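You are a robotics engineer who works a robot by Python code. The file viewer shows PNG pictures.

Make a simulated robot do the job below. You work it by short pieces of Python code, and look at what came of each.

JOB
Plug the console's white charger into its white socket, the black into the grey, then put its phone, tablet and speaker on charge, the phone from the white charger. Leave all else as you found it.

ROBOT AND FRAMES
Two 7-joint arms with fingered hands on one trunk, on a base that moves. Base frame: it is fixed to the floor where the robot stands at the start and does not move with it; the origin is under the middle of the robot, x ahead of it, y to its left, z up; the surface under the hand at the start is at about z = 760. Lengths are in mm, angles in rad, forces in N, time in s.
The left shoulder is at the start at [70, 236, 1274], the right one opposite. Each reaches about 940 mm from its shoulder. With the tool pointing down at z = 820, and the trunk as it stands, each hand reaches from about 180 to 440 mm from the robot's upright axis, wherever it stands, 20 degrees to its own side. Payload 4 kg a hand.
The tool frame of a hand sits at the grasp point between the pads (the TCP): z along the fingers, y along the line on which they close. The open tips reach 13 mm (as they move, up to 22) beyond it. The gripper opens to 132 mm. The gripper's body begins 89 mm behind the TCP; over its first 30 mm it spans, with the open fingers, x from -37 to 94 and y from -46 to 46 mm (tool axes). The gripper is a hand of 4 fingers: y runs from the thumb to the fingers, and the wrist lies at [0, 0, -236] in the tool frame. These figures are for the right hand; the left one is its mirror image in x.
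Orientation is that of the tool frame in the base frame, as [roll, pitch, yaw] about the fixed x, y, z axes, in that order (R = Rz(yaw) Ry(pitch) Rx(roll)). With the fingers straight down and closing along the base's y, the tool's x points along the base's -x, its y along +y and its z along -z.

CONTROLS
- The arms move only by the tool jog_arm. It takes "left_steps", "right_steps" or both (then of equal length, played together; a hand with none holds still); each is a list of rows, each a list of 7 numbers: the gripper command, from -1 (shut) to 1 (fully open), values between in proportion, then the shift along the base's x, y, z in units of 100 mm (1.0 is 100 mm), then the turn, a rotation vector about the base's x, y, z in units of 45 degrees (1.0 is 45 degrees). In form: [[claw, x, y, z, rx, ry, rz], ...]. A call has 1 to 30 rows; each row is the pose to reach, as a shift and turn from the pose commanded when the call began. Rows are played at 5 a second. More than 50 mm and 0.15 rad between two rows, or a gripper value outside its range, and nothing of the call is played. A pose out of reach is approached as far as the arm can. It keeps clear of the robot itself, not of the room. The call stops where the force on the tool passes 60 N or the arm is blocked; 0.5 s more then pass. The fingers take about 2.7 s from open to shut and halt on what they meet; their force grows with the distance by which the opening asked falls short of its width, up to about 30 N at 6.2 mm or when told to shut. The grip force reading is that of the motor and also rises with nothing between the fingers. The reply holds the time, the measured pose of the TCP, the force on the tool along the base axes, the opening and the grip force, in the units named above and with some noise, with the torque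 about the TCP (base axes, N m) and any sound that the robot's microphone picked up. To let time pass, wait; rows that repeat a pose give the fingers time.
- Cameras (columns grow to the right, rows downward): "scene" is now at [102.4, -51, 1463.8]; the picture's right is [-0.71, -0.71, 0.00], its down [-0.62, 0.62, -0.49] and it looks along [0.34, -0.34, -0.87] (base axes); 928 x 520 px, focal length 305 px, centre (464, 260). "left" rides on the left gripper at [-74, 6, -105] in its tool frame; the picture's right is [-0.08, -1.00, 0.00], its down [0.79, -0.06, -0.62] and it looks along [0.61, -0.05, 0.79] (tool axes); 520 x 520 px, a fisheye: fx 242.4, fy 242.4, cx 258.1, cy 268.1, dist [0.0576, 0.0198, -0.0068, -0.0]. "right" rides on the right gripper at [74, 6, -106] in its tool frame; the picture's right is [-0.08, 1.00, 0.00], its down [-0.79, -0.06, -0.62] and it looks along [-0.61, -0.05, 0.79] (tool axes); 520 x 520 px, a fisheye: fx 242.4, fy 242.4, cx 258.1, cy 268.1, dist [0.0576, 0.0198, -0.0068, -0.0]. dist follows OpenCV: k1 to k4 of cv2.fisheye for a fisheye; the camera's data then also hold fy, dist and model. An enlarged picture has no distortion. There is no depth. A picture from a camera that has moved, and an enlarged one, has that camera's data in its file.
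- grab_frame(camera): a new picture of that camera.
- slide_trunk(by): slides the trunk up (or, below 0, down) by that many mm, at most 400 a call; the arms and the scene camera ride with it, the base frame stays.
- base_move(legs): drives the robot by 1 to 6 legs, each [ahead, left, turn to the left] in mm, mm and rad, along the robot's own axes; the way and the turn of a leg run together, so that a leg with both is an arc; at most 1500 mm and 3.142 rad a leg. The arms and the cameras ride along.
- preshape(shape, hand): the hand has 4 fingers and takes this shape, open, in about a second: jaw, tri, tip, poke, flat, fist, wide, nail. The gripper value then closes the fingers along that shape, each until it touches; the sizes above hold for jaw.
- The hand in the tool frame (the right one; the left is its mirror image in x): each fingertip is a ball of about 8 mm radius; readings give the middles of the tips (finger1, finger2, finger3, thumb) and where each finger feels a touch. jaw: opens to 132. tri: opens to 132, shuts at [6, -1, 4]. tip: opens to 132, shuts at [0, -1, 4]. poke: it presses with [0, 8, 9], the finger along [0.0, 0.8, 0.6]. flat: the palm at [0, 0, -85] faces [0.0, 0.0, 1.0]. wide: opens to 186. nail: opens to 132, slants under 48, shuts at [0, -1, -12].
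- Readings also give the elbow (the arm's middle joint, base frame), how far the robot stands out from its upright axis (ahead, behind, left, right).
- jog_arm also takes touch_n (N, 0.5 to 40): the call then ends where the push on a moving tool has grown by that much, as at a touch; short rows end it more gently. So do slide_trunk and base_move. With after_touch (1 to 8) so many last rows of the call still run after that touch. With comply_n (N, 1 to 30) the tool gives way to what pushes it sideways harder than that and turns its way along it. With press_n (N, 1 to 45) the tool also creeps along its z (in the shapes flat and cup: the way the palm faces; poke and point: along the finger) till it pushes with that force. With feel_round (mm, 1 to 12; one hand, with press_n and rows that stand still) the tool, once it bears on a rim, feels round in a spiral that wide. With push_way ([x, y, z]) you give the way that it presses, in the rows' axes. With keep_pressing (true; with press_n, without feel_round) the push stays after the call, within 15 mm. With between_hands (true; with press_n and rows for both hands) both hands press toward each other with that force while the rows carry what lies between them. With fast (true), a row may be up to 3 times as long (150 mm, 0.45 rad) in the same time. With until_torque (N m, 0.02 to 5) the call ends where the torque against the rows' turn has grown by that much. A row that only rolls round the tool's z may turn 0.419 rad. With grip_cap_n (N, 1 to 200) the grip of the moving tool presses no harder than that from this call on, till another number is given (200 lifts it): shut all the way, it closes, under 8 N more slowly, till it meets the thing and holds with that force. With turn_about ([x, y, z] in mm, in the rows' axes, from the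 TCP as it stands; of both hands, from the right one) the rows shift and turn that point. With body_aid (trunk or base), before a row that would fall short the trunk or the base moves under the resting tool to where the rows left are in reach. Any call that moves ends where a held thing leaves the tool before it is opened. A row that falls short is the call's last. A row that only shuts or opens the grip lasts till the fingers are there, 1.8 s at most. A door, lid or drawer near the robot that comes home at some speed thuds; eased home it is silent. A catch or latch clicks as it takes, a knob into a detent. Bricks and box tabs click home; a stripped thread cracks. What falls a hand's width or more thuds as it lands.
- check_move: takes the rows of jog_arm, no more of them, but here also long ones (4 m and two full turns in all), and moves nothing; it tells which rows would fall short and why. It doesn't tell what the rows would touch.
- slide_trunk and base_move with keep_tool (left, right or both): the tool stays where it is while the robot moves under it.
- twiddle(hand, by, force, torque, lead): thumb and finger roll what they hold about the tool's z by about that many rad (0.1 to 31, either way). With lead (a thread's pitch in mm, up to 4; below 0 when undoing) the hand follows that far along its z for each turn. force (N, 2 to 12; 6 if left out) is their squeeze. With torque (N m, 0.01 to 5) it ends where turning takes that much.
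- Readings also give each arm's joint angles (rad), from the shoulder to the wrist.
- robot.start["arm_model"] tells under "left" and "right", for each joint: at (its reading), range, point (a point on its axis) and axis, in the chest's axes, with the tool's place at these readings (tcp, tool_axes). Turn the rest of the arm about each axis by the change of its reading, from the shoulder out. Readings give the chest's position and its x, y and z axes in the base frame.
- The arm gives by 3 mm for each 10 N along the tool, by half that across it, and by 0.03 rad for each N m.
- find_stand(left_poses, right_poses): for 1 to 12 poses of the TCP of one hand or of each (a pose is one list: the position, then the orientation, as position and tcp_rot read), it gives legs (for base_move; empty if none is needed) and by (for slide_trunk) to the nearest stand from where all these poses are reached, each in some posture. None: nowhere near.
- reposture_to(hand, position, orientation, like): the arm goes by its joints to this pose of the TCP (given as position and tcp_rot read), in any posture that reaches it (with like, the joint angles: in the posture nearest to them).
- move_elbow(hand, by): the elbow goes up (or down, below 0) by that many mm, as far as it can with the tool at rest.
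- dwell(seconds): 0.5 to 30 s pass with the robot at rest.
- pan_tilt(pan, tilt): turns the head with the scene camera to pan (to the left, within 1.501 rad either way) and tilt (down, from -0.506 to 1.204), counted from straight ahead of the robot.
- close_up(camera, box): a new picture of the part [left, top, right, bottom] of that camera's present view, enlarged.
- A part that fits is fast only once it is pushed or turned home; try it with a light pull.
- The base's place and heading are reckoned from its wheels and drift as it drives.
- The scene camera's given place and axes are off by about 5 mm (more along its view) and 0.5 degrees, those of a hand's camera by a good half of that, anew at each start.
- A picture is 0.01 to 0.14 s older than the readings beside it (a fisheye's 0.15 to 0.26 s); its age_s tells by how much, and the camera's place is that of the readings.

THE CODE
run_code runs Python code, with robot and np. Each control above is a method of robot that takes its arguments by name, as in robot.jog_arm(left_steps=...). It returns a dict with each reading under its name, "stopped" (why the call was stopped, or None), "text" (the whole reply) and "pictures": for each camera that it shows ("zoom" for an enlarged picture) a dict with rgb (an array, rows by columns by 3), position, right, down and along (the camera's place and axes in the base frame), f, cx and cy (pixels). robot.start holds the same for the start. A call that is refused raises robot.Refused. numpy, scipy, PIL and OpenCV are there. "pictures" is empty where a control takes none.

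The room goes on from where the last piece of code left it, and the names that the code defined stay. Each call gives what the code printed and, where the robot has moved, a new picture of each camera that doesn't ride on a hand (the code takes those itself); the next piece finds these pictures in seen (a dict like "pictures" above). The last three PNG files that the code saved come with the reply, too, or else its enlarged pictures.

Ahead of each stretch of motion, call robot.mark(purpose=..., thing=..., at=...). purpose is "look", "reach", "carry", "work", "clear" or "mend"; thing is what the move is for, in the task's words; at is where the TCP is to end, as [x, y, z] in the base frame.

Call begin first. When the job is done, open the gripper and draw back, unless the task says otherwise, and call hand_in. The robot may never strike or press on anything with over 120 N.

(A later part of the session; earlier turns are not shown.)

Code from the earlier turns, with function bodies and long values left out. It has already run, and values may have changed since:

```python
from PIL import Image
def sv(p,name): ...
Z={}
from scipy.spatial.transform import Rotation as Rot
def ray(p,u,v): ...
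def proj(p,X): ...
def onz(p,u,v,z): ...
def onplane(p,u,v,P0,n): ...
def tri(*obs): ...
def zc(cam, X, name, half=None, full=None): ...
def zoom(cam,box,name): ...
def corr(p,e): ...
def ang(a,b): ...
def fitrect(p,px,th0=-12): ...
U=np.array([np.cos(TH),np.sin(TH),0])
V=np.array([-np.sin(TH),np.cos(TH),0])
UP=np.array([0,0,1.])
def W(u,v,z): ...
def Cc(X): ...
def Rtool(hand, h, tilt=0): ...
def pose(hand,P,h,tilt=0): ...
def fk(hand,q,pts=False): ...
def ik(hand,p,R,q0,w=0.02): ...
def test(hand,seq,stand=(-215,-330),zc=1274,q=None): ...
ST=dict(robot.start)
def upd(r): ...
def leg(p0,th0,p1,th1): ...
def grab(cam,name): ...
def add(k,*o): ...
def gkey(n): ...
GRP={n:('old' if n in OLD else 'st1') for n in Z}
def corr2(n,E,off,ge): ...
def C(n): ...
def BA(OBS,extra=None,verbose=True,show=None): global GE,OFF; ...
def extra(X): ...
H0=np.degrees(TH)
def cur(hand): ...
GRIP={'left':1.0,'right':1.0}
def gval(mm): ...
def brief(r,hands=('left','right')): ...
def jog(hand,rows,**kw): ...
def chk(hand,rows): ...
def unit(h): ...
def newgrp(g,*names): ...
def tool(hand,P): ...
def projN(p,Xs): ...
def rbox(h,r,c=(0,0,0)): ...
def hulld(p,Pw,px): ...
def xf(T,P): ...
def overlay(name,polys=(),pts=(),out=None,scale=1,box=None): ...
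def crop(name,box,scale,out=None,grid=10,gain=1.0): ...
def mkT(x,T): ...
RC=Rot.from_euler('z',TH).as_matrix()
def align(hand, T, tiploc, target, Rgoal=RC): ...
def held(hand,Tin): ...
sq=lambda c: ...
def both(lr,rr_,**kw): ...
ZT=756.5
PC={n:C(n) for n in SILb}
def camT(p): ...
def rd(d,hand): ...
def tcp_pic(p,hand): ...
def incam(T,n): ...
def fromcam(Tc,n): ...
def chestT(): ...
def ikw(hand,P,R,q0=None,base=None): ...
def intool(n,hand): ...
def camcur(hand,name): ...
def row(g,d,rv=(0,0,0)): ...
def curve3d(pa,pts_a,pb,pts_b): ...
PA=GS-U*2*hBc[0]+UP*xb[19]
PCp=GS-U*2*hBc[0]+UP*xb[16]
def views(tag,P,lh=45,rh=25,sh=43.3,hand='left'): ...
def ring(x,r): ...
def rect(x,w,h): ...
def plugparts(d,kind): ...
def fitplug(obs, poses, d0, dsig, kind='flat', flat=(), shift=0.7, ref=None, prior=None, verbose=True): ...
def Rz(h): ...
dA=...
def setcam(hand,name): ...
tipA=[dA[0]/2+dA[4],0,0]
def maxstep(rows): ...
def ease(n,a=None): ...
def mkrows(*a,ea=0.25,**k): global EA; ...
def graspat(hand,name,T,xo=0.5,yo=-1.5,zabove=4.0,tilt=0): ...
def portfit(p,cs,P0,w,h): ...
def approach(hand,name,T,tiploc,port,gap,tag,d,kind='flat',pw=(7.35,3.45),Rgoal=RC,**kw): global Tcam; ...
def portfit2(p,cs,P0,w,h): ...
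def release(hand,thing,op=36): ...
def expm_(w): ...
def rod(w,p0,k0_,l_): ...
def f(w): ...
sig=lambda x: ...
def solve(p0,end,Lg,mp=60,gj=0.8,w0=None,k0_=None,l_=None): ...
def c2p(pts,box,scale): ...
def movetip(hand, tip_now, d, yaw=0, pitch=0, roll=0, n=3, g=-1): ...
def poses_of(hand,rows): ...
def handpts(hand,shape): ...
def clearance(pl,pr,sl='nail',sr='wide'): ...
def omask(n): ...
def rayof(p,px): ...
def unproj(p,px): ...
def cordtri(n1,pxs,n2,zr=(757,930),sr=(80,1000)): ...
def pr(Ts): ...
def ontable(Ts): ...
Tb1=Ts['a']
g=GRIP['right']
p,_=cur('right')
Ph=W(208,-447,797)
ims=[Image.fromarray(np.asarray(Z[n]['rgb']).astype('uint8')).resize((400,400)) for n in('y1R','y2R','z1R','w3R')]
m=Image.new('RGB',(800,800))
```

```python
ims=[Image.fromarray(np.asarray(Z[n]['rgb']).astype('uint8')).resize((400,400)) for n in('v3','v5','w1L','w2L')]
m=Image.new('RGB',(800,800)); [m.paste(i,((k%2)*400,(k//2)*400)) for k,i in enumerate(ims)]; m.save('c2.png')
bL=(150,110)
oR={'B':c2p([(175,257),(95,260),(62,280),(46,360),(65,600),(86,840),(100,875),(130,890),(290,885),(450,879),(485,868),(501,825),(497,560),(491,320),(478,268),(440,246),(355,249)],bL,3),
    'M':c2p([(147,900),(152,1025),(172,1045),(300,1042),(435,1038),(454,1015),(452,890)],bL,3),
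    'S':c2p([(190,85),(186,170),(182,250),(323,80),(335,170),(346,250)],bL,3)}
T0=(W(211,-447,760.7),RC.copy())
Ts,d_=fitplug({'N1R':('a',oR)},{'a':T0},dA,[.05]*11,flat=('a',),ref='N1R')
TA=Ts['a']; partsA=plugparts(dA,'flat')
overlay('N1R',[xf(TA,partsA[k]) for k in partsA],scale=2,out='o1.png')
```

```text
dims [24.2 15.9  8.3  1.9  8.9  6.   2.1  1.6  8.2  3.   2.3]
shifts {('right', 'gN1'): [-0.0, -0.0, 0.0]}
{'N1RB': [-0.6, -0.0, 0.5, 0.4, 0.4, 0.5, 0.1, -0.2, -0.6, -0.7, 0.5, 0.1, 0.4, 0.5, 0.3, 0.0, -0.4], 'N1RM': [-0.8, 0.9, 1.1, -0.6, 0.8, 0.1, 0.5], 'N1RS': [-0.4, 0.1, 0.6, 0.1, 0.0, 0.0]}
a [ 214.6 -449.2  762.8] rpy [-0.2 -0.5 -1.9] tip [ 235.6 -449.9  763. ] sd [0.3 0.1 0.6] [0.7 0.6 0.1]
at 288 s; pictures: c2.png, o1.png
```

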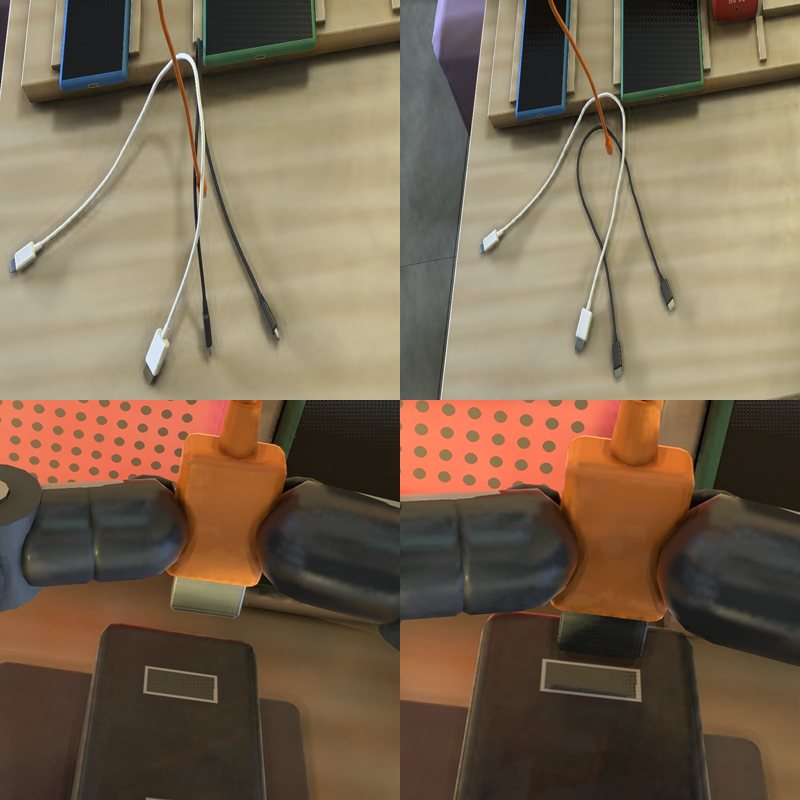

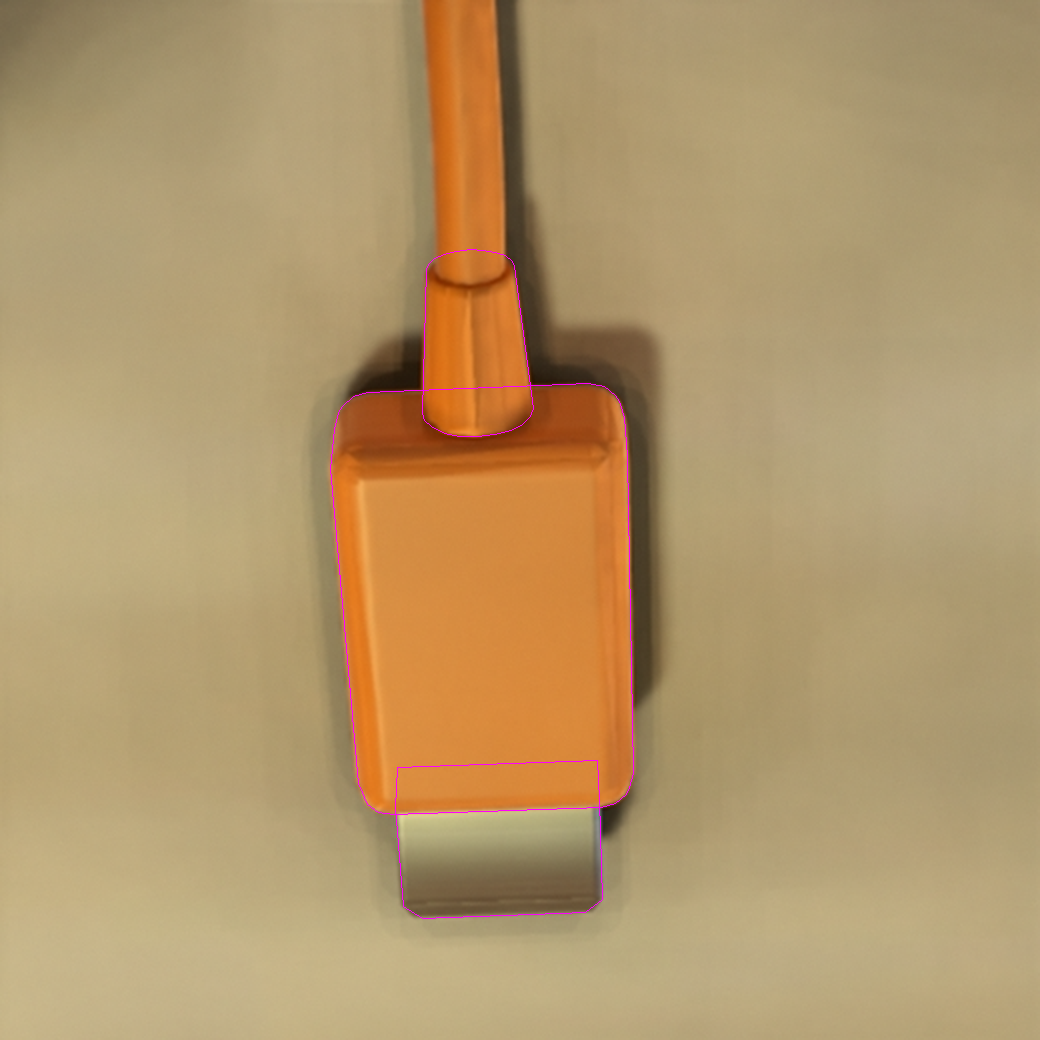

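```python
PG,RG=graspat('right','N1R',TA,xo=2.0,yo=-1.5,zabove=6.5)
robot.mark(purpose='reach',thing="orange cable's USB plug",at=list(map(float,PG)))
p,_=cur('right')
r=jog('right',mkrows('right',PG,RG,via=[p*0.15+PG*0.85+UP*9],g=gval(28),n=9,gspan=(0,0.55)))
g=GRIP['right']
r=jog('right',[row(g,-UP*1.5)]*5,press_n=3)
views('N2',TA[0],lh=0,rh=48,sh=0)
```

```text
t 290.7 stopped: None
right pos [ 454.9 -584.3  765.3] uvz [ 214.6 -447.8  765.3] rot [-3.141, 0.002, 2.905] F(uvz) [-0.6 -1.  -0.2] T [-0.05, -0.02, -0.02] open 41.3 gf 0.0 
  q [1.4, 0.248, -1.988, 1.677, -1.129, -0.216, 1.346] tips [[22.7, 102.5, -12.3], [-0.3, 22.6, -11.2], [-23.1, 98.8, -8.1], [0.1, -29.8, -13.0]]
  base [51.1, -415.1, -0.31] chest [54.4, -414.3, 1274.2]
   right joints allow a turn about the tool's z of : [1.745, -4.538]
t 292.3 stopped: None
right pos [ 455.4 -585.3  758.5] uvz [ 215.3 -448.6  758.5] rot [3.138, 0.002, 2.906] F(uvz) [-0.2  0.2  0.2] T [0.03, -0.03, 0.0] open 28.6 gf 0.0 
  q [1.388, 0.246, -1.993, 1.663, -1.115, -0.223, 1.332] tips [[22.7, 102.5, -12.3], [0.0, 22.1, -10.9], [-23.1, 98.8, -8.1], [0.1, -24.8, -12.8]]
  base [51.1, -415.1, -0.31] chest [54.4, -414.3, 1274.3]
   left_mean force : [0.18, 0.07, 0.35]
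   right_mean force : [-0.21, -0.19, 0.05]
   right joints allow a turn about the tool's z of : [1.745, -4.538]
N2R 5.28 times; it has an f, cx and cy of its own (520, 520, 3)
at 292 s; pictures: scene, N2R.png
```

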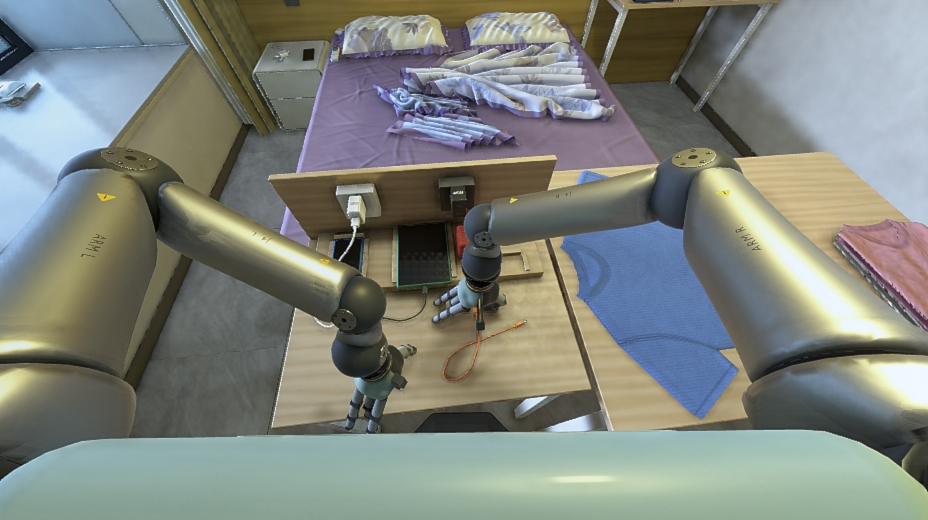

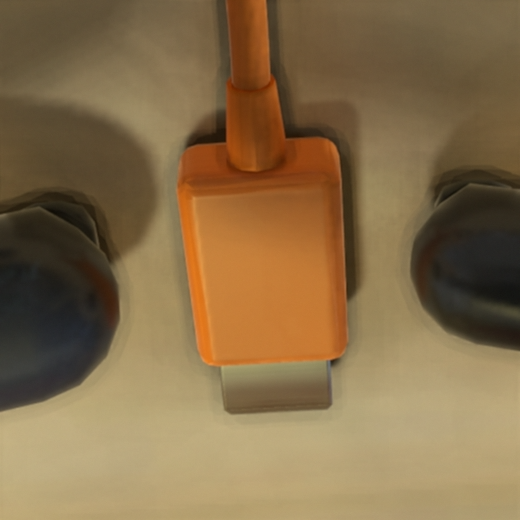

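```python
g=GRIP['right']
r=jog('right',[row(g,-UP*0.7-U*1.0)]*3,press_n=3)
r=jog('right',[row(-1,[0,0,0])]*3,grip_cap_n=5,press_n=3)
r=jog('right',[row(-1,[0,0,0])]*3,grip_cap_n=12,press_n=7)
ok=9<ST['right_grasp_force']<15 and 7<ST['right_opening']<16
if ok:
    robot.mark(purpose='carry',thing="orange cable's USB plug",at=list(map(float,W(365,-428,913))))
    r=jog('right',[row(-1,UP*z) for z in(4,10,17,25,25)])
p,R=cur('right')
views('N3',p-R[:,0]*2-R[:,2]*2,lh=0,rh=48,sh=0)
crop('N3R',(150,40,380,440),3,out='c1.png',grid=10)
```

```text
t 293.4 stopped: None
right pos [ 453.9 -584.9  757.2] uvz [ 213.8 -448.6  757.2] rot [3.138, 0.002, 2.906] F(uvz) [0.1 0.7 2.5] T [-0.04, 0.0, -0.03] open 28.8 gf 0.0 
  q [1.382, 0.244, -1.993, 1.66, -1.112, -0.227, 1.33] tips [[22.7, 102.5, -12.3], [0.0, 22.1, -10.9], [-22.7, 102.0, -11.8], [0.1, -24.8, -12.8]]
  base [51.0, -415.1, -0.31] chest [54.2, -414.1, 1274.3]
   left_mean force : [0.0, -0.13, 0.19]
   right_mean force : [-0.56, -0.27, 2.79]
   right_touch : [None, [0.6, 17.6, -2.6], None, [0.2, -24.6, -2.5]]
   right joints allow a turn about the tool's z of : [1.745, -4.538]
t 294.5 stopped: None
right pos [ 453.7 -585.4  757.5] uvz [ 213.7 -449.1  757.5] rot [3.14, 0.002, 2.906] F(uvz) [-0.1 -0.7  3. ] T [0.01, 0.0, 0.02] open 13.4 gf 4.9 
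  q [1.382, 0.244, -1.995, 1.66, -1.115, -0.227, 1.332] tips [[22.7, 102.5, -12.3], [0.3, 12.6, -11.1], [-22.7, 103.0, -13.2], [1.1, -17.8, -12.5]]
  base [51.1, -415.1, -0.31] chest [54.1, -414.2, 1274.4]
   left_mean force : [0.02, 0.12, -0.14]
   right_mean force : [-0.05, -0.65, 2.3]
   right_touch : [None, [-0.4, 9.1, -7.7], None, [0.7, -12.6, -8.2]]
   right joints allow a turn about the tool's z of : [1.745, -4.538]
t 295.6 stopped: None
right pos [ 455.3 -581.1  755.7] uvz [ 214.4 -444.5  755.7] rot [3.117, 0.004, 2.907] F(uvz) [0.1 1.9 7.4] T [0.69, -0.21, 0.04] open 11.1 gf 12.2 
  q [1.379, 0.258, -1.99, 1.667, -1.094, -0.227, 1.316] tips [[23.2, 97.1, -7.5], [-0.4, 10.7, -11.3], [-23.5, 95.5, -6.2], [-0.4, -16.6, -12.3]]
  base [51.1, -415.0, -0.31] chest [53.1, -414.4, 1274.7]
   left_mean force : [0.05, -0.09, 0.06]
   right_mean force : [-0.14, 1.37, 6.16]
   right_touch : [[23.1, 96.4, -0.9], [0.8, 6.2, -10.6], [-23.0, 95.8, -1.1], [0.7, -9.1, -13.3]]
   right joints allow a turn about the tool's z of : [1.745, -4.538]
t 297.1 stopped: None
right pos [ 454.7 -586.3  778.8] uvz [ 214.9 -449.8  778.8] rot [3.139, 0.002, 2.906] F(uvz) [ 0.   0.9 -1.4] T [-0.01, 0.03, -0.02] open 11.1 gf 12.8 
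  q [1.417, 0.26, -1.965, 1.707, -1.155, -0.209, 1.36] tips [[22.7, 88.7, -0.2], [-0.4, 10.7, -11.3], [-22.9, 87.7, 0.2], [-0.4, -16.6, -12.3]]
  base [51.1, -415.1, -0.31] chest [54.1, -415.7, 1275.5]
   right_touch : [None, [-0.5, 5.9, -10.8], None, [-0.4, -10.2, -12.9]]
   right joints allow a turn about the tool's z of : [1.745, -4.538]
N3R 5.29 times; it has an f, cx and cy of its own (520, 520, 3)
at 297 s; pictures: scene, N3R.png, c1.png
```

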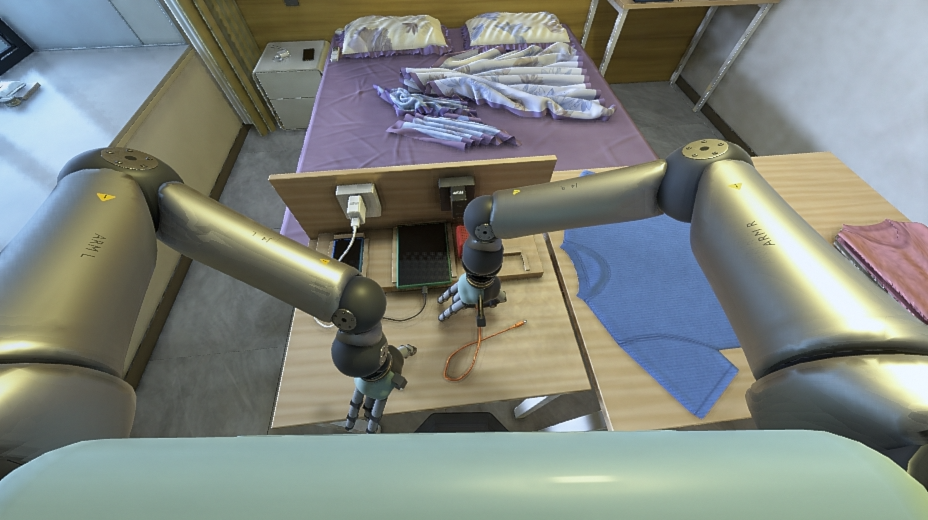

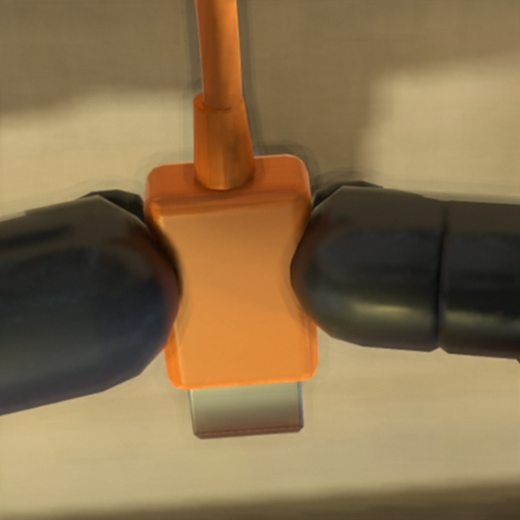

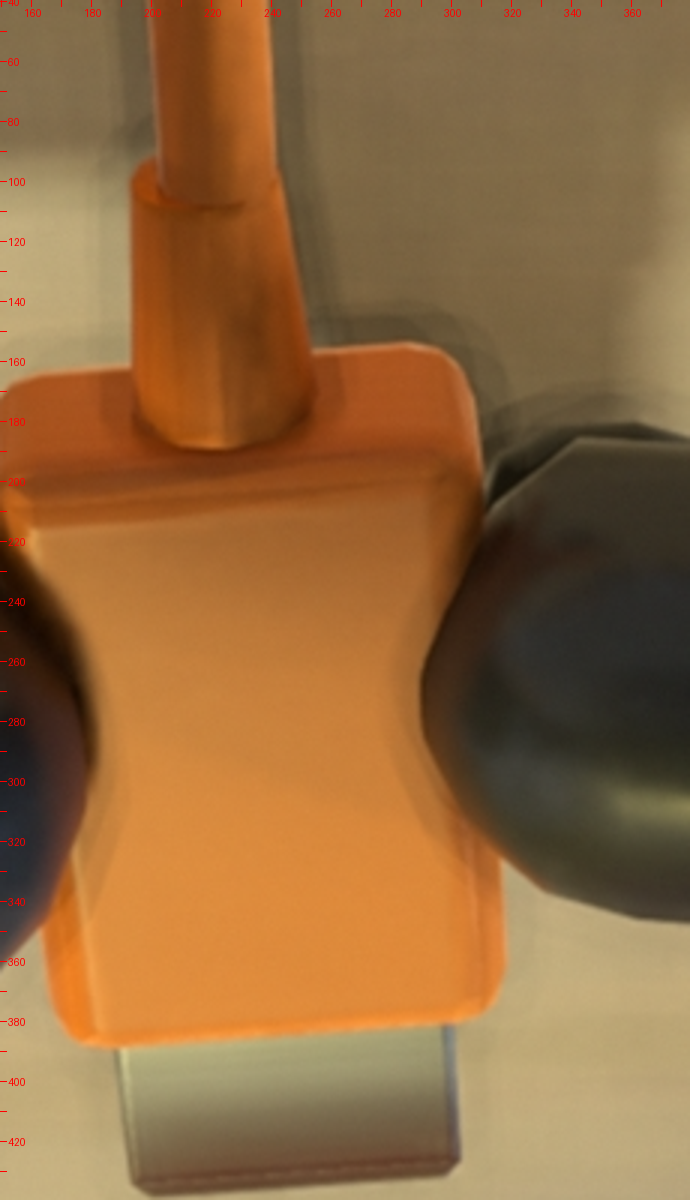

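```python
bL=(150,40)
oR={'B':c2p([(125,367),(40,375),(10,387),(330,349),(410,343),(450,357),(473,400),(482,470),(502,870),(506,960),(495,1005),(465,1020),(290,1035),(95,1048),(65,1035),(46,970)],bL,3),
    'M':c2p([(117,1070),(132,1180),(155,1197),(300,1188),(445,1178),(461,1160),(456,1040)],bL,3),
    'S':c2p([(131,185),(131,270),(132,360),(283,200),(298,280),(311,345)],bL,3)}
pp,RR=tcp_pic(Z['N3R'],'right'); FR=np.diag([-1,1,-1])
T0=(pp+RR@[-2,-2.5,-4],RR@FR)
Ts,d_=fitplug({'N3R':('a',oR)},{'a':T0},dA,[.01]*11,ref='N3R')
TA=Ts['a']; print('in tool',RR.T@(TA[0]-pp),Rot.from_matrix(FR@RR.T@TA[1]).as_euler('xyz',degrees=True))
overlay('N3R',[xf(TA,partsA[k]) for k in partsA],scale=2,out='o1.png')
PAl=W(399.4,-427.8,912.8)
setcam('right','N3R'); Tcam=incam(TA,'N3R')
P,R=align('right',TA,tipA,PAl-U*11); print(Cc(P),Rot.from_matrix(RC.T@R).as_euler('xyz',degrees=True))
rows=mkrows('right',P,R,via=[W(228,-448,830),W(300,-436,900)],n=14); print(maxstep(rows)); chk('right',rows)
```

```text
dims [24.2 15.9  8.3  1.9  8.9  5.9  2.1  1.7  8.2  3.   2.3]
shifts {('right', 'gN3'): [0.0, -0.0, -0.0]}
{'N3RB': [-0.4, -0.8, -0.3, 0.2, 0.1, 0.4, 0.2, -0.1, 0.0, -0.1, 0.1, -0.7, -0.9, -0.6, 0.5, 0.4], 'N3RM': [0.7, 0.5, 0.4, -0.6, 1.7, 0.2, 1.0], 'N3RS': [-0.4, -0.1, -0.1, -0.5, -0.3, 0.1]}
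a [ 215.9 -452.3  784.4] rpy [-2.3 -2.  -2.2] tip [ 236.9 -453.1  785.1] sd [0.3 0.1 0.4] [0.7 0.6 0.1]
in tool [-1.6 -3.6 -6.3] [-2.3 -2.  -0.4]
[ 365.5 -424.   906.7] [ 177.7   -2.  -179.5]
(np.float64(23.468145233436708), 0.006336635734910432)
every row is in reach
right fingertips at the last pose, as now bent (base frame): [[602.0, -501.0, 912.0], [610.0, -581.0, 919.0], [647.0, -510.0, 910.0], [604.0, -609.0, 919.0]]
at 297 s; pictures: scene, o1.png
```

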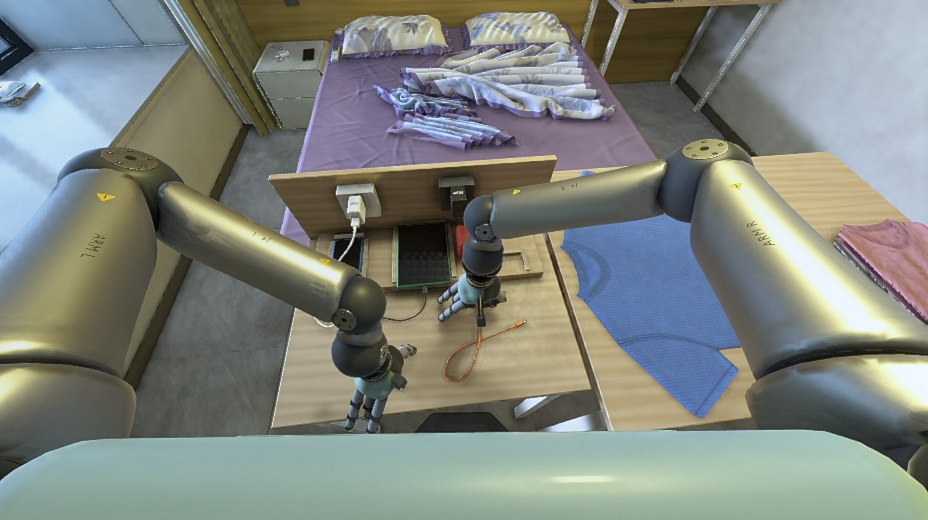

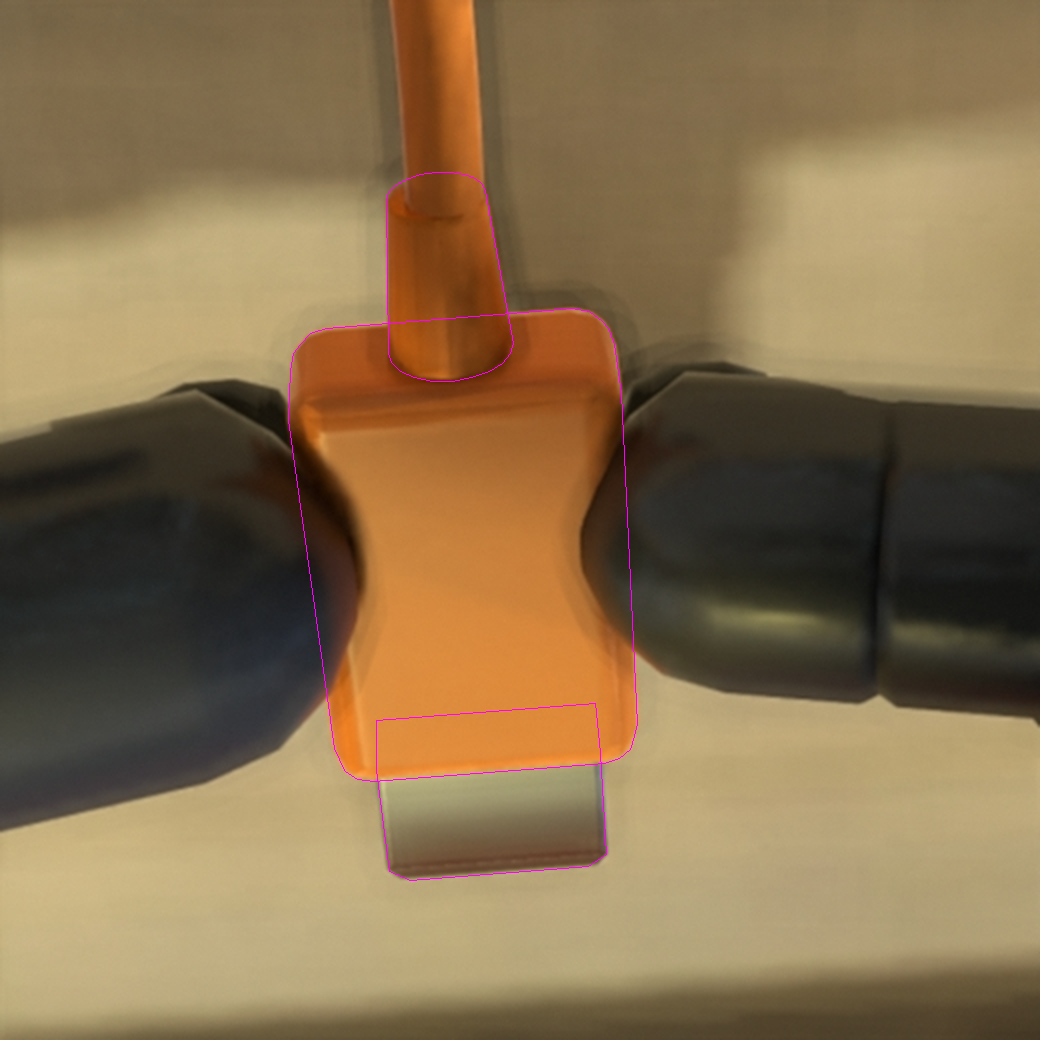

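```python
rows+=[rows[-1]]
r=jog('right',rows)
views('N4',PAl-U*14,lh=0,rh=52,sh=0)
T2=fromcam(Tcam,'N4R'); print('tip',Cc(xf(T2,tipA)),Rot.from_matrix(RC.T@T2[1]).as_euler('xyz',degrees=True))
overlay('N4R',[xf(T2,partsA[k]) for k in partsA]+[[PAl+V*a*7.35+UP*b*3.45 for a in(1,-1) for b in(1,-1)]],scale=2,out='o1.png')
zoom('scene',[400,230,570,390],'N4S')
```

```text
t 300.5 stopped: None
right pos [ 607.4 -590.9  908.4] uvz [ 365.2 -422.8  908.4] rot [3.1, -0.028, 2.94] F(uvz) [-0.1  0.2  0.1] T [0.0, -0.03, -0.01] open 11.1 gf 11.9 
  q [1.682, 0.063, -1.948, 1.206, -1.239, 0.278, 1.056] tips [[22.7, 88.7, -0.2], [-0.4, 10.7, -11.3], [-22.9, 87.7, 0.2], [-0.4, -16.6, -12.3]]
  base [51.1, -415.1, -0.31] chest [54.4, -415.3, 1270.1]
   right_touch : [None, [0.1, 5.9, -10.9], None, [0.0, -9.9, -12.3]]
   right joints allow a turn about the tool's z of : [2.094, -4.363]
N4R 4.81 times; it has an f, cx and cy of its own (520, 520, 3)
tip [ 388.8 -427.   912.3] [-0.  -0.4 -0.2]
N4S 3.25 times; it has an f, cx and cy of its own (520, 928, 3)
at 300 s; pictures: scene, N4R.png, o1.png, N4S.png
```

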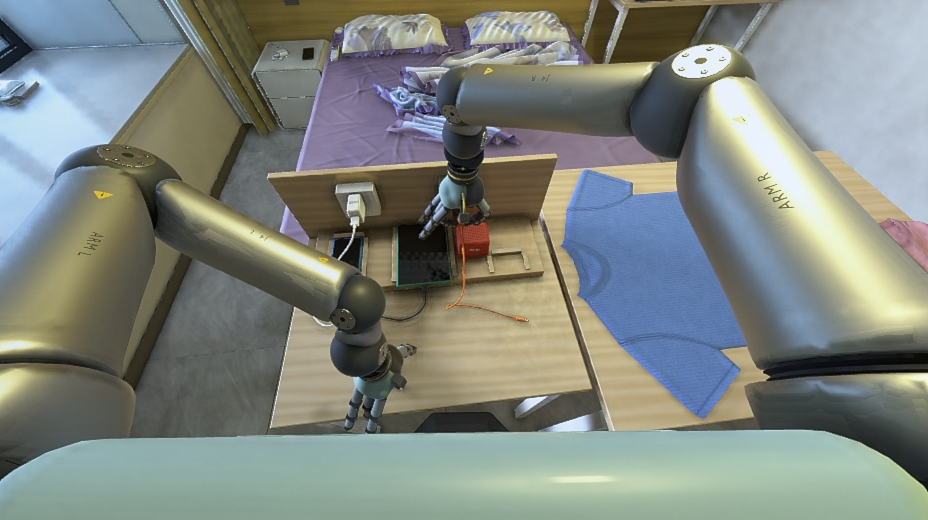

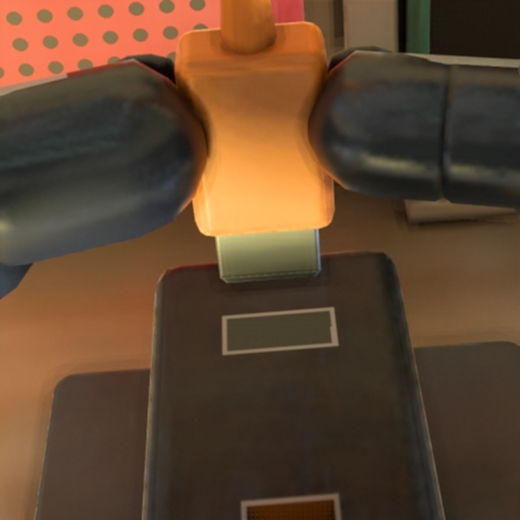

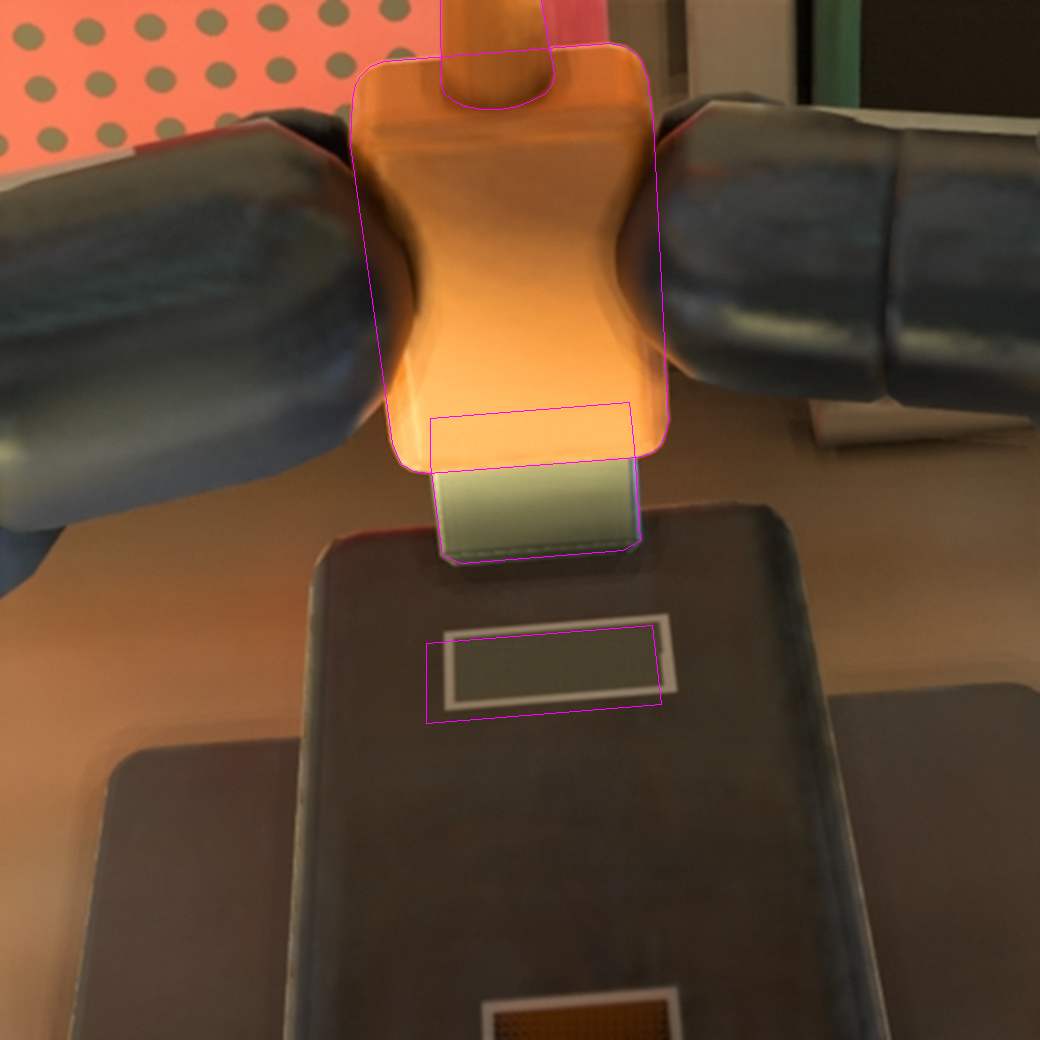

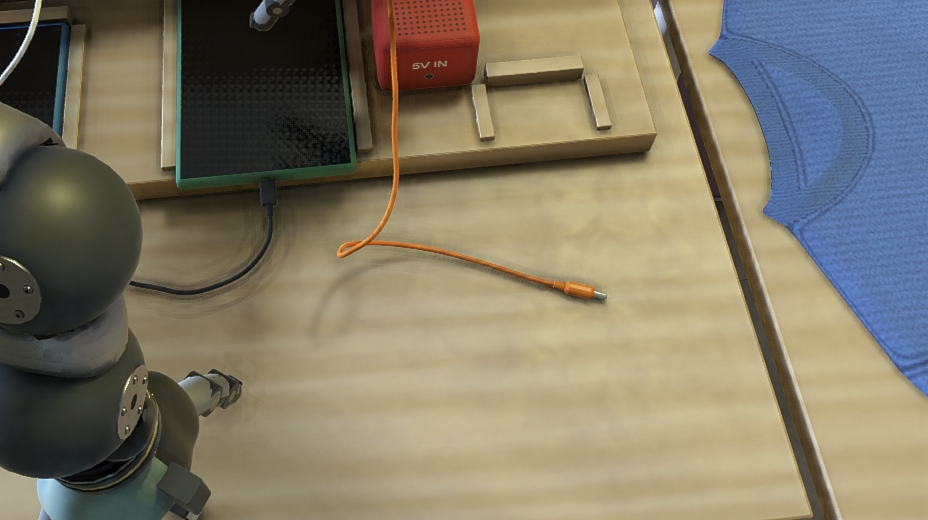

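```python
q=c2p([(444,632),(668,614),(677,692),(445,711)],(0,0),2)
cs={(-1,-1):q[0],(1,-1):q[1],(1,1):q[2],(-1,1):q[3]}
PA2=portfit2(C('N4R'),cs,PAl,7.35,3.45)
setcam('right','N4R'); tip=xf(T2,tipA); d=PA2-U*3.2-tip; print(d@U,d@V,d@UP)
robot.mark(purpose='work',thing="orange cable's USB plug into the black charger",at=list(map(float,cur('right')[0]+d+U*12)))
r=jog('right',movetip('right',tip,d,n=3),grip_cap_n=18)
r=jog('right',[row(-1,[0,0,0])]*5,press_n=4,push_way=list(map(float,U)))
views('N5',PAl-U*8,lh=0,rh=45,sh=0)
T2=fromcam(Tcam,'N5R'); print('tip',Cc(xf(T2,tipA)),Rot.from_matrix(RC.T@T2[1]).as_euler('xyz',degrees=True))
overlay('N5R',[xf(T2,partsA[k]) for k in partsA],scale=2,out='o1.png')
```

```text
port [ 399.8 -426.7  911.5] [-0.   0.1  0.2  0.2  0.1 -0.  -0.3 -0.3  0.3  0.4 -0.5]
7.833187209016413 0.28623434470712955 -0.8932132288967978
t 301.6 stopped: None
right pos [ 614.2 -593.3  906.2] uvz [ 372.4 -423.7  906.2] rot [3.1, -0.028, 2.942] F(uvz) [ 0.  -0.2  0.1] T [0.01, 0.0, 0.0] open 9.7 gf 18.2 
  q [1.681, 0.044, -1.958, 1.155, -1.239, 0.295, 1.028] tips [[22.7, 88.7, -0.2], [0.4, 12.1, -10.7], [-22.9, 87.7, 0.2], [-0.7, -15.9, -12.7]]
  base [51.1, -415.1, -0.31] chest [54.5, -415.2, 1270.1]
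   right_touch : [None, [1.0, 6.1, -8.1], None, [-0.5, -8.6, -11.1]]
   right joints allow a turn about the tool's z of : [2.094, -4.363]
t 302.7 stopped: None
right pos [ 618.2 -594.2  907.4] uvz [ 376.5 -423.8  907.4] rot [3.1, -0.028, 2.94] F(uvz) [-2.5 -0.5 -0.4] T [-0.01, -0.04, -0.04] open 9.6 gf 18.4 
  q [1.679, 0.031, -1.963, 1.126, -1.239, 0.305, 1.014] tips [[22.7, 88.7, -0.2], [0.4, 12.1, -10.7], [-22.9, 87.7, 0.2], [-0.7, -15.9, -12.7]]
  base [51.0, -415.1, -0.31] chest [54.0, -415.2, 1270.1]
   left_mean force : [-0.1, 0.27, -0.13]
   right_mean force : [-1.09, 0.28, -0.04]
   right_touch : [None, [0.9, 5.8, -8.7], None, [-0.9, -8.4, -10.9]]
   right joints allow a turn about the tool's z of : [2.094, -4.363]
N5R 5.63 times; it has an f, cx and cy of its own (520, 520, 3)
tip [ 400.3 -427.2  913.5] [-0.2 -0.3 -0.2]
at 303 s; pictures: scene, N5R.png, o1.png
```

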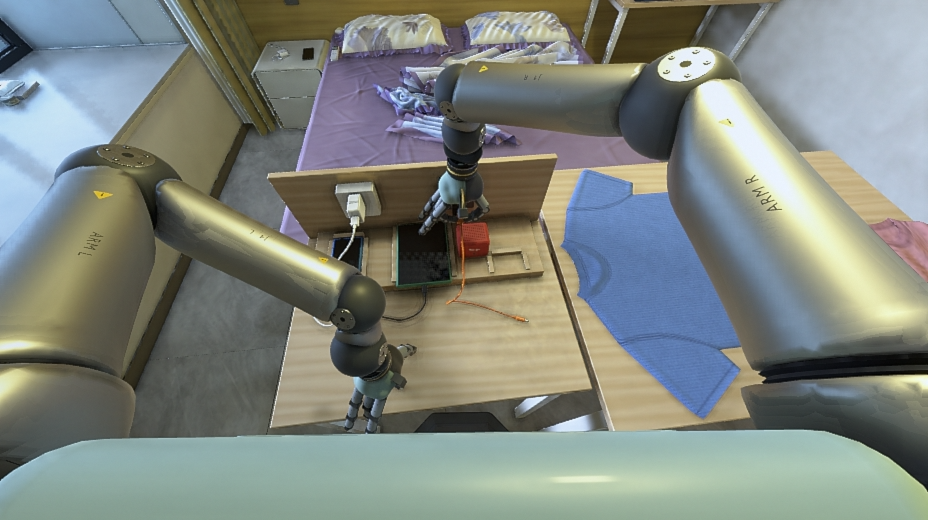

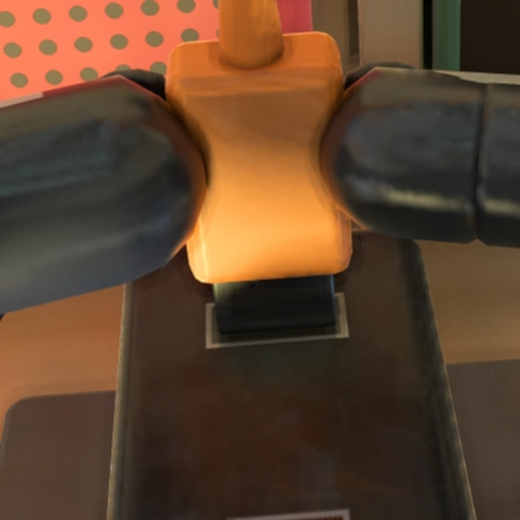

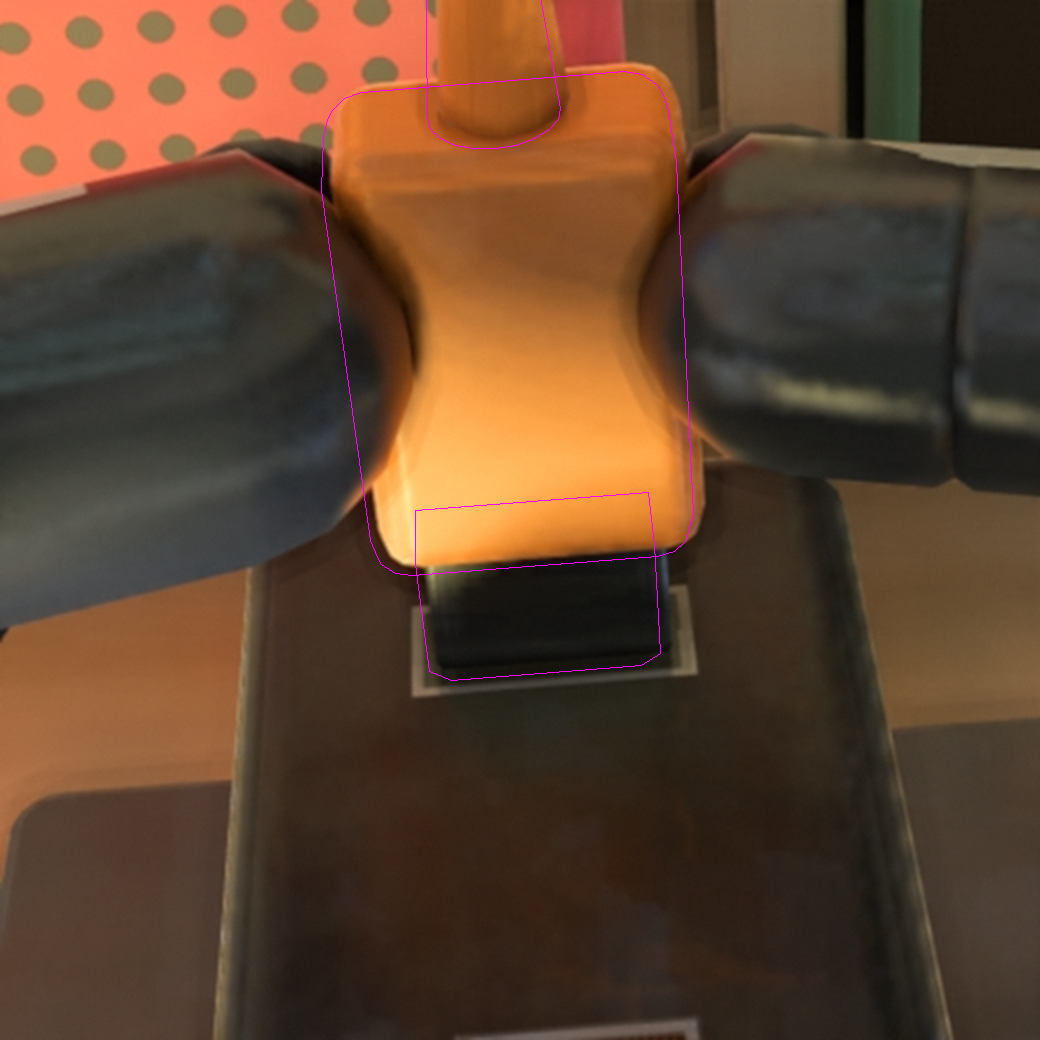

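```python
crop('N5R',(195,265,360,360),6,out='c1.png',grid=10,gain=3.5)
```

```text
at 303 s; pictures: c1.png
```

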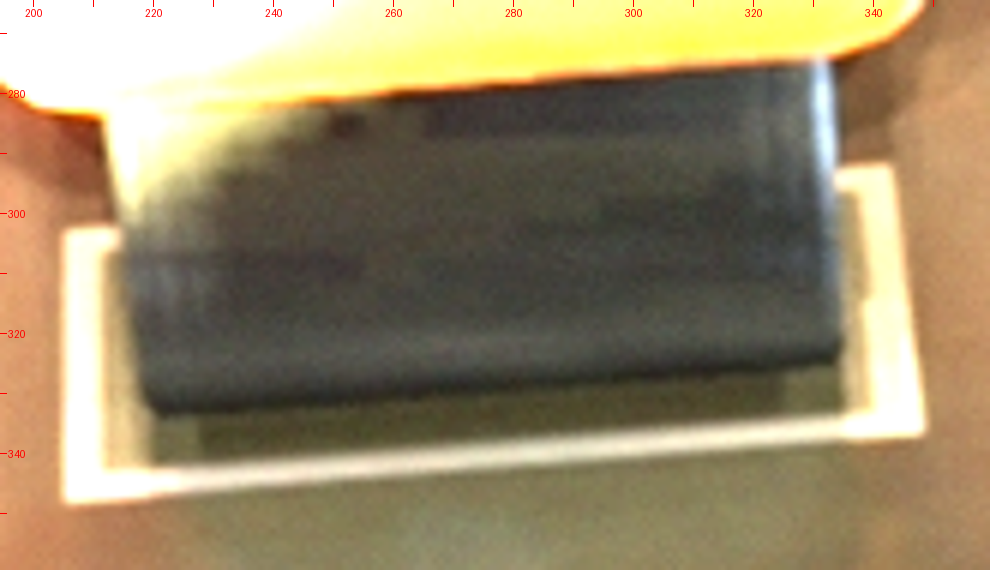

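```python
r=jog('right',[row(-1,UP*0.1)]*9,press_n=18,push_way=list(map(float,U)),grip_cap_n=20)
views('N6',PAl-U*8,lh=0,rh=45,sh=0)
crop('N6R',(180,260,375,380),5,out='c1.png',grid=10,gain=2.0)
```

```text
t 304.8 stopped: None
right pos [ 629.1 -595.6  906.2] uvz [ 387.4 -422.9  906.2] rot [3.102, -0.034, 2.943] F(uvz) [-15.5  -2.9   1.6] T [-0.04, -0.2, -0.1] open 9.6 gf 19.6 
  q [1.672, -0.01, -1.986, 1.031, -1.246, 0.347, 0.963] tips [[22.7, 88.7, -0.2], [0.4, 12.1, -10.7], [-22.9, 87.7, 0.2], [-0.7, -15.9, -12.7]]
  base [51.0, -415.1, -0.31] chest [51.1, -414.8, 1270.7]
   left_mean force : [-0.04, -0.03, 0.2]
   right_mean force : [-11.57, 1.1, 1.58]
   right_touch : [None, [-0.4, 6.0, -10.5], None, [-0.3, -10.2, -12.2]]
   right joints allow a turn about the tool's z of : [2.094, -4.363]
   heard : snap
N6R 5.66 times; it has an f, cx and cy of its own (520, 520, 3)
at 305 s; pictures: scene, N6R.png, c1.png
```

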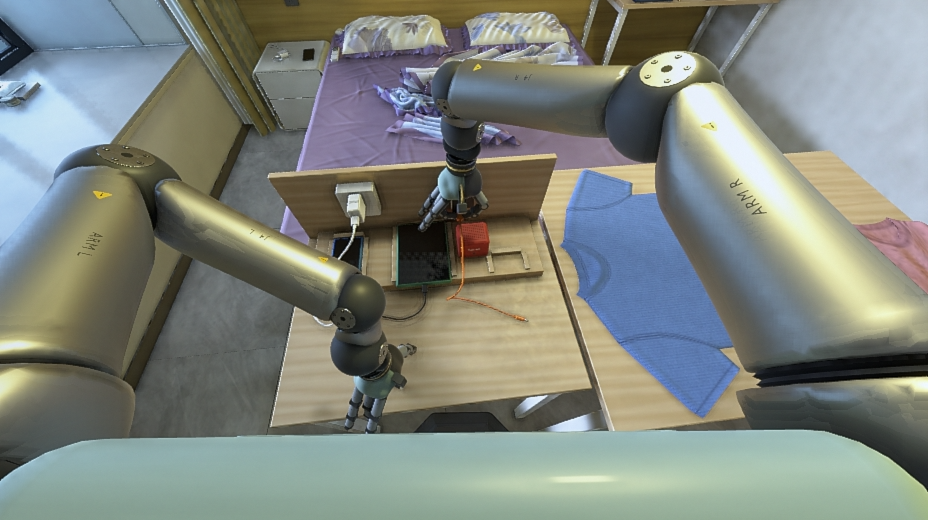

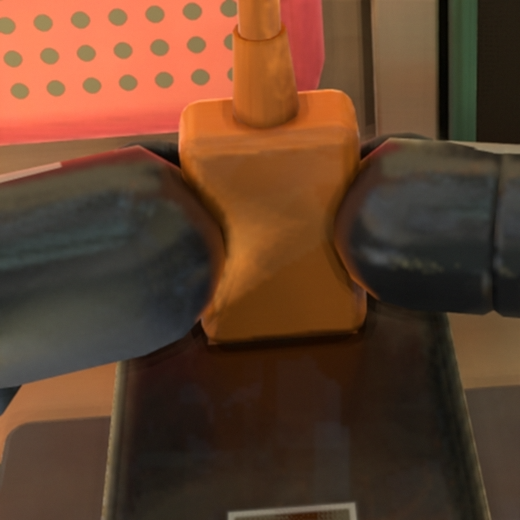

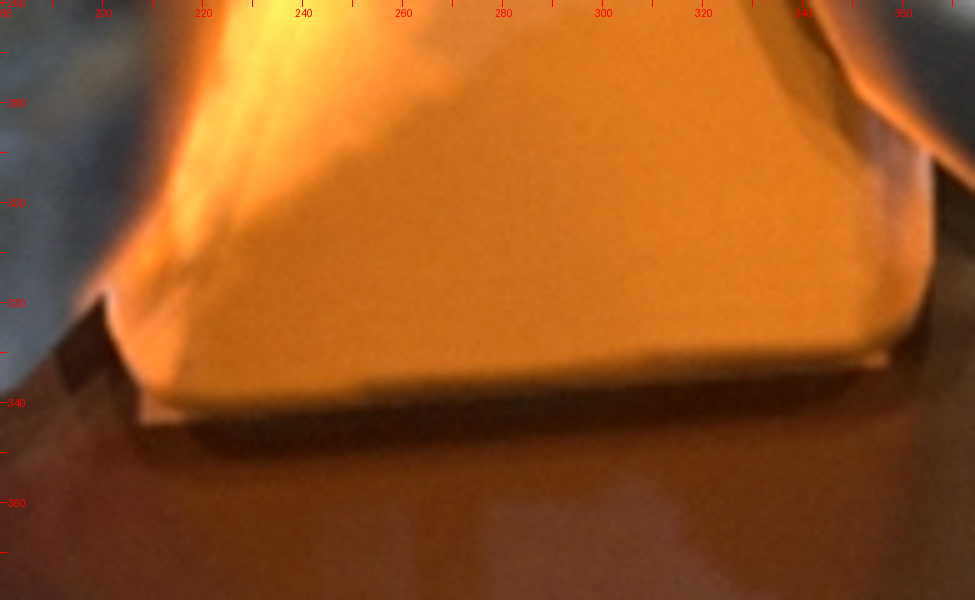

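```python
r=release('right',"orange cable's USB plug",op=38)
grab('right','N7Rf')
print(ST['right_force'],ST.get('heard') if 'heard' in r else None)
```

```text
t 308.5 stopped: None
right pos [ 610.8 -591.6  944.9] uvz [ 368.7 -422.8  944.9] rot [3.103, -0.034, 2.941] F(uvz) [-0.1 -0.3  0.3] T [0.0, 0.0, 0.06] open 37.9 gf 0.0 
  q [1.752, 0.056, -1.958, 1.21, -1.258, 0.346, 1.061] tips [[23.1, 102.3, -12.3], [0.4, 26.8, -10.3], [-22.8, 101.6, -12.1], [-0.5, -28.7, -11.1]]
  base [51.1, -415.1, -0.31] chest [54.3, -415.1, 1273.7]
   right joints allow a turn about the tool's z of : [2.094, -4.538]
[-0.2, -0.3, 0.3] None
at 309 s; pictures: scene, N7Rf.png
```

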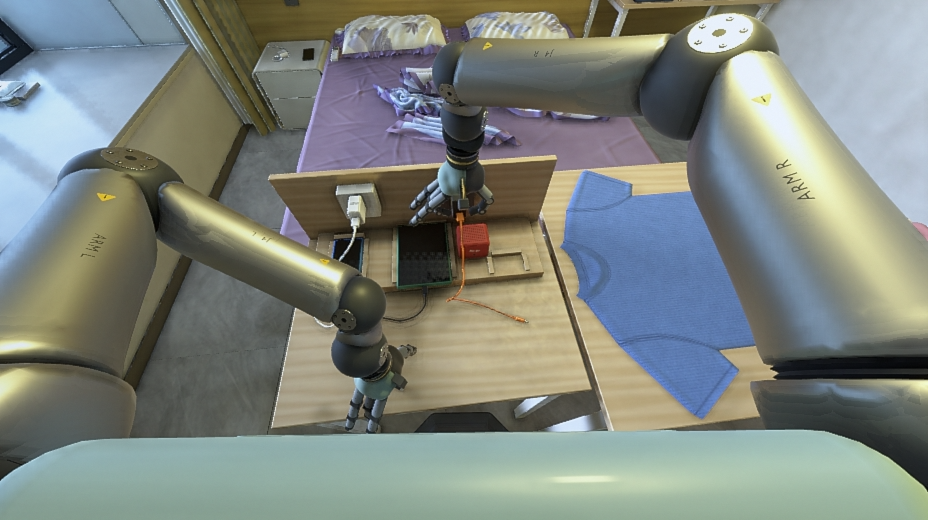

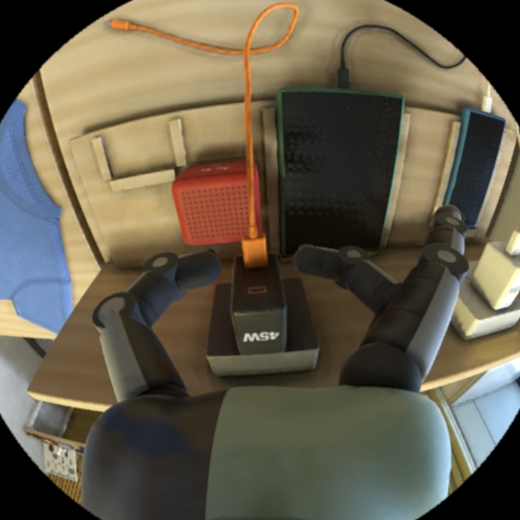

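```python
views('O1',Tb1[0],lh=40,rh=0,sh=0)
crop('O1L',(180,80,380,440),3,out='c1.png',grid=10,gain=1.4)
```

```text
O1L 6.28 times; it has an f, cx and cy of its own (520, 520, 3)
at 309 s; pictures: O1L.png, c1.png
```

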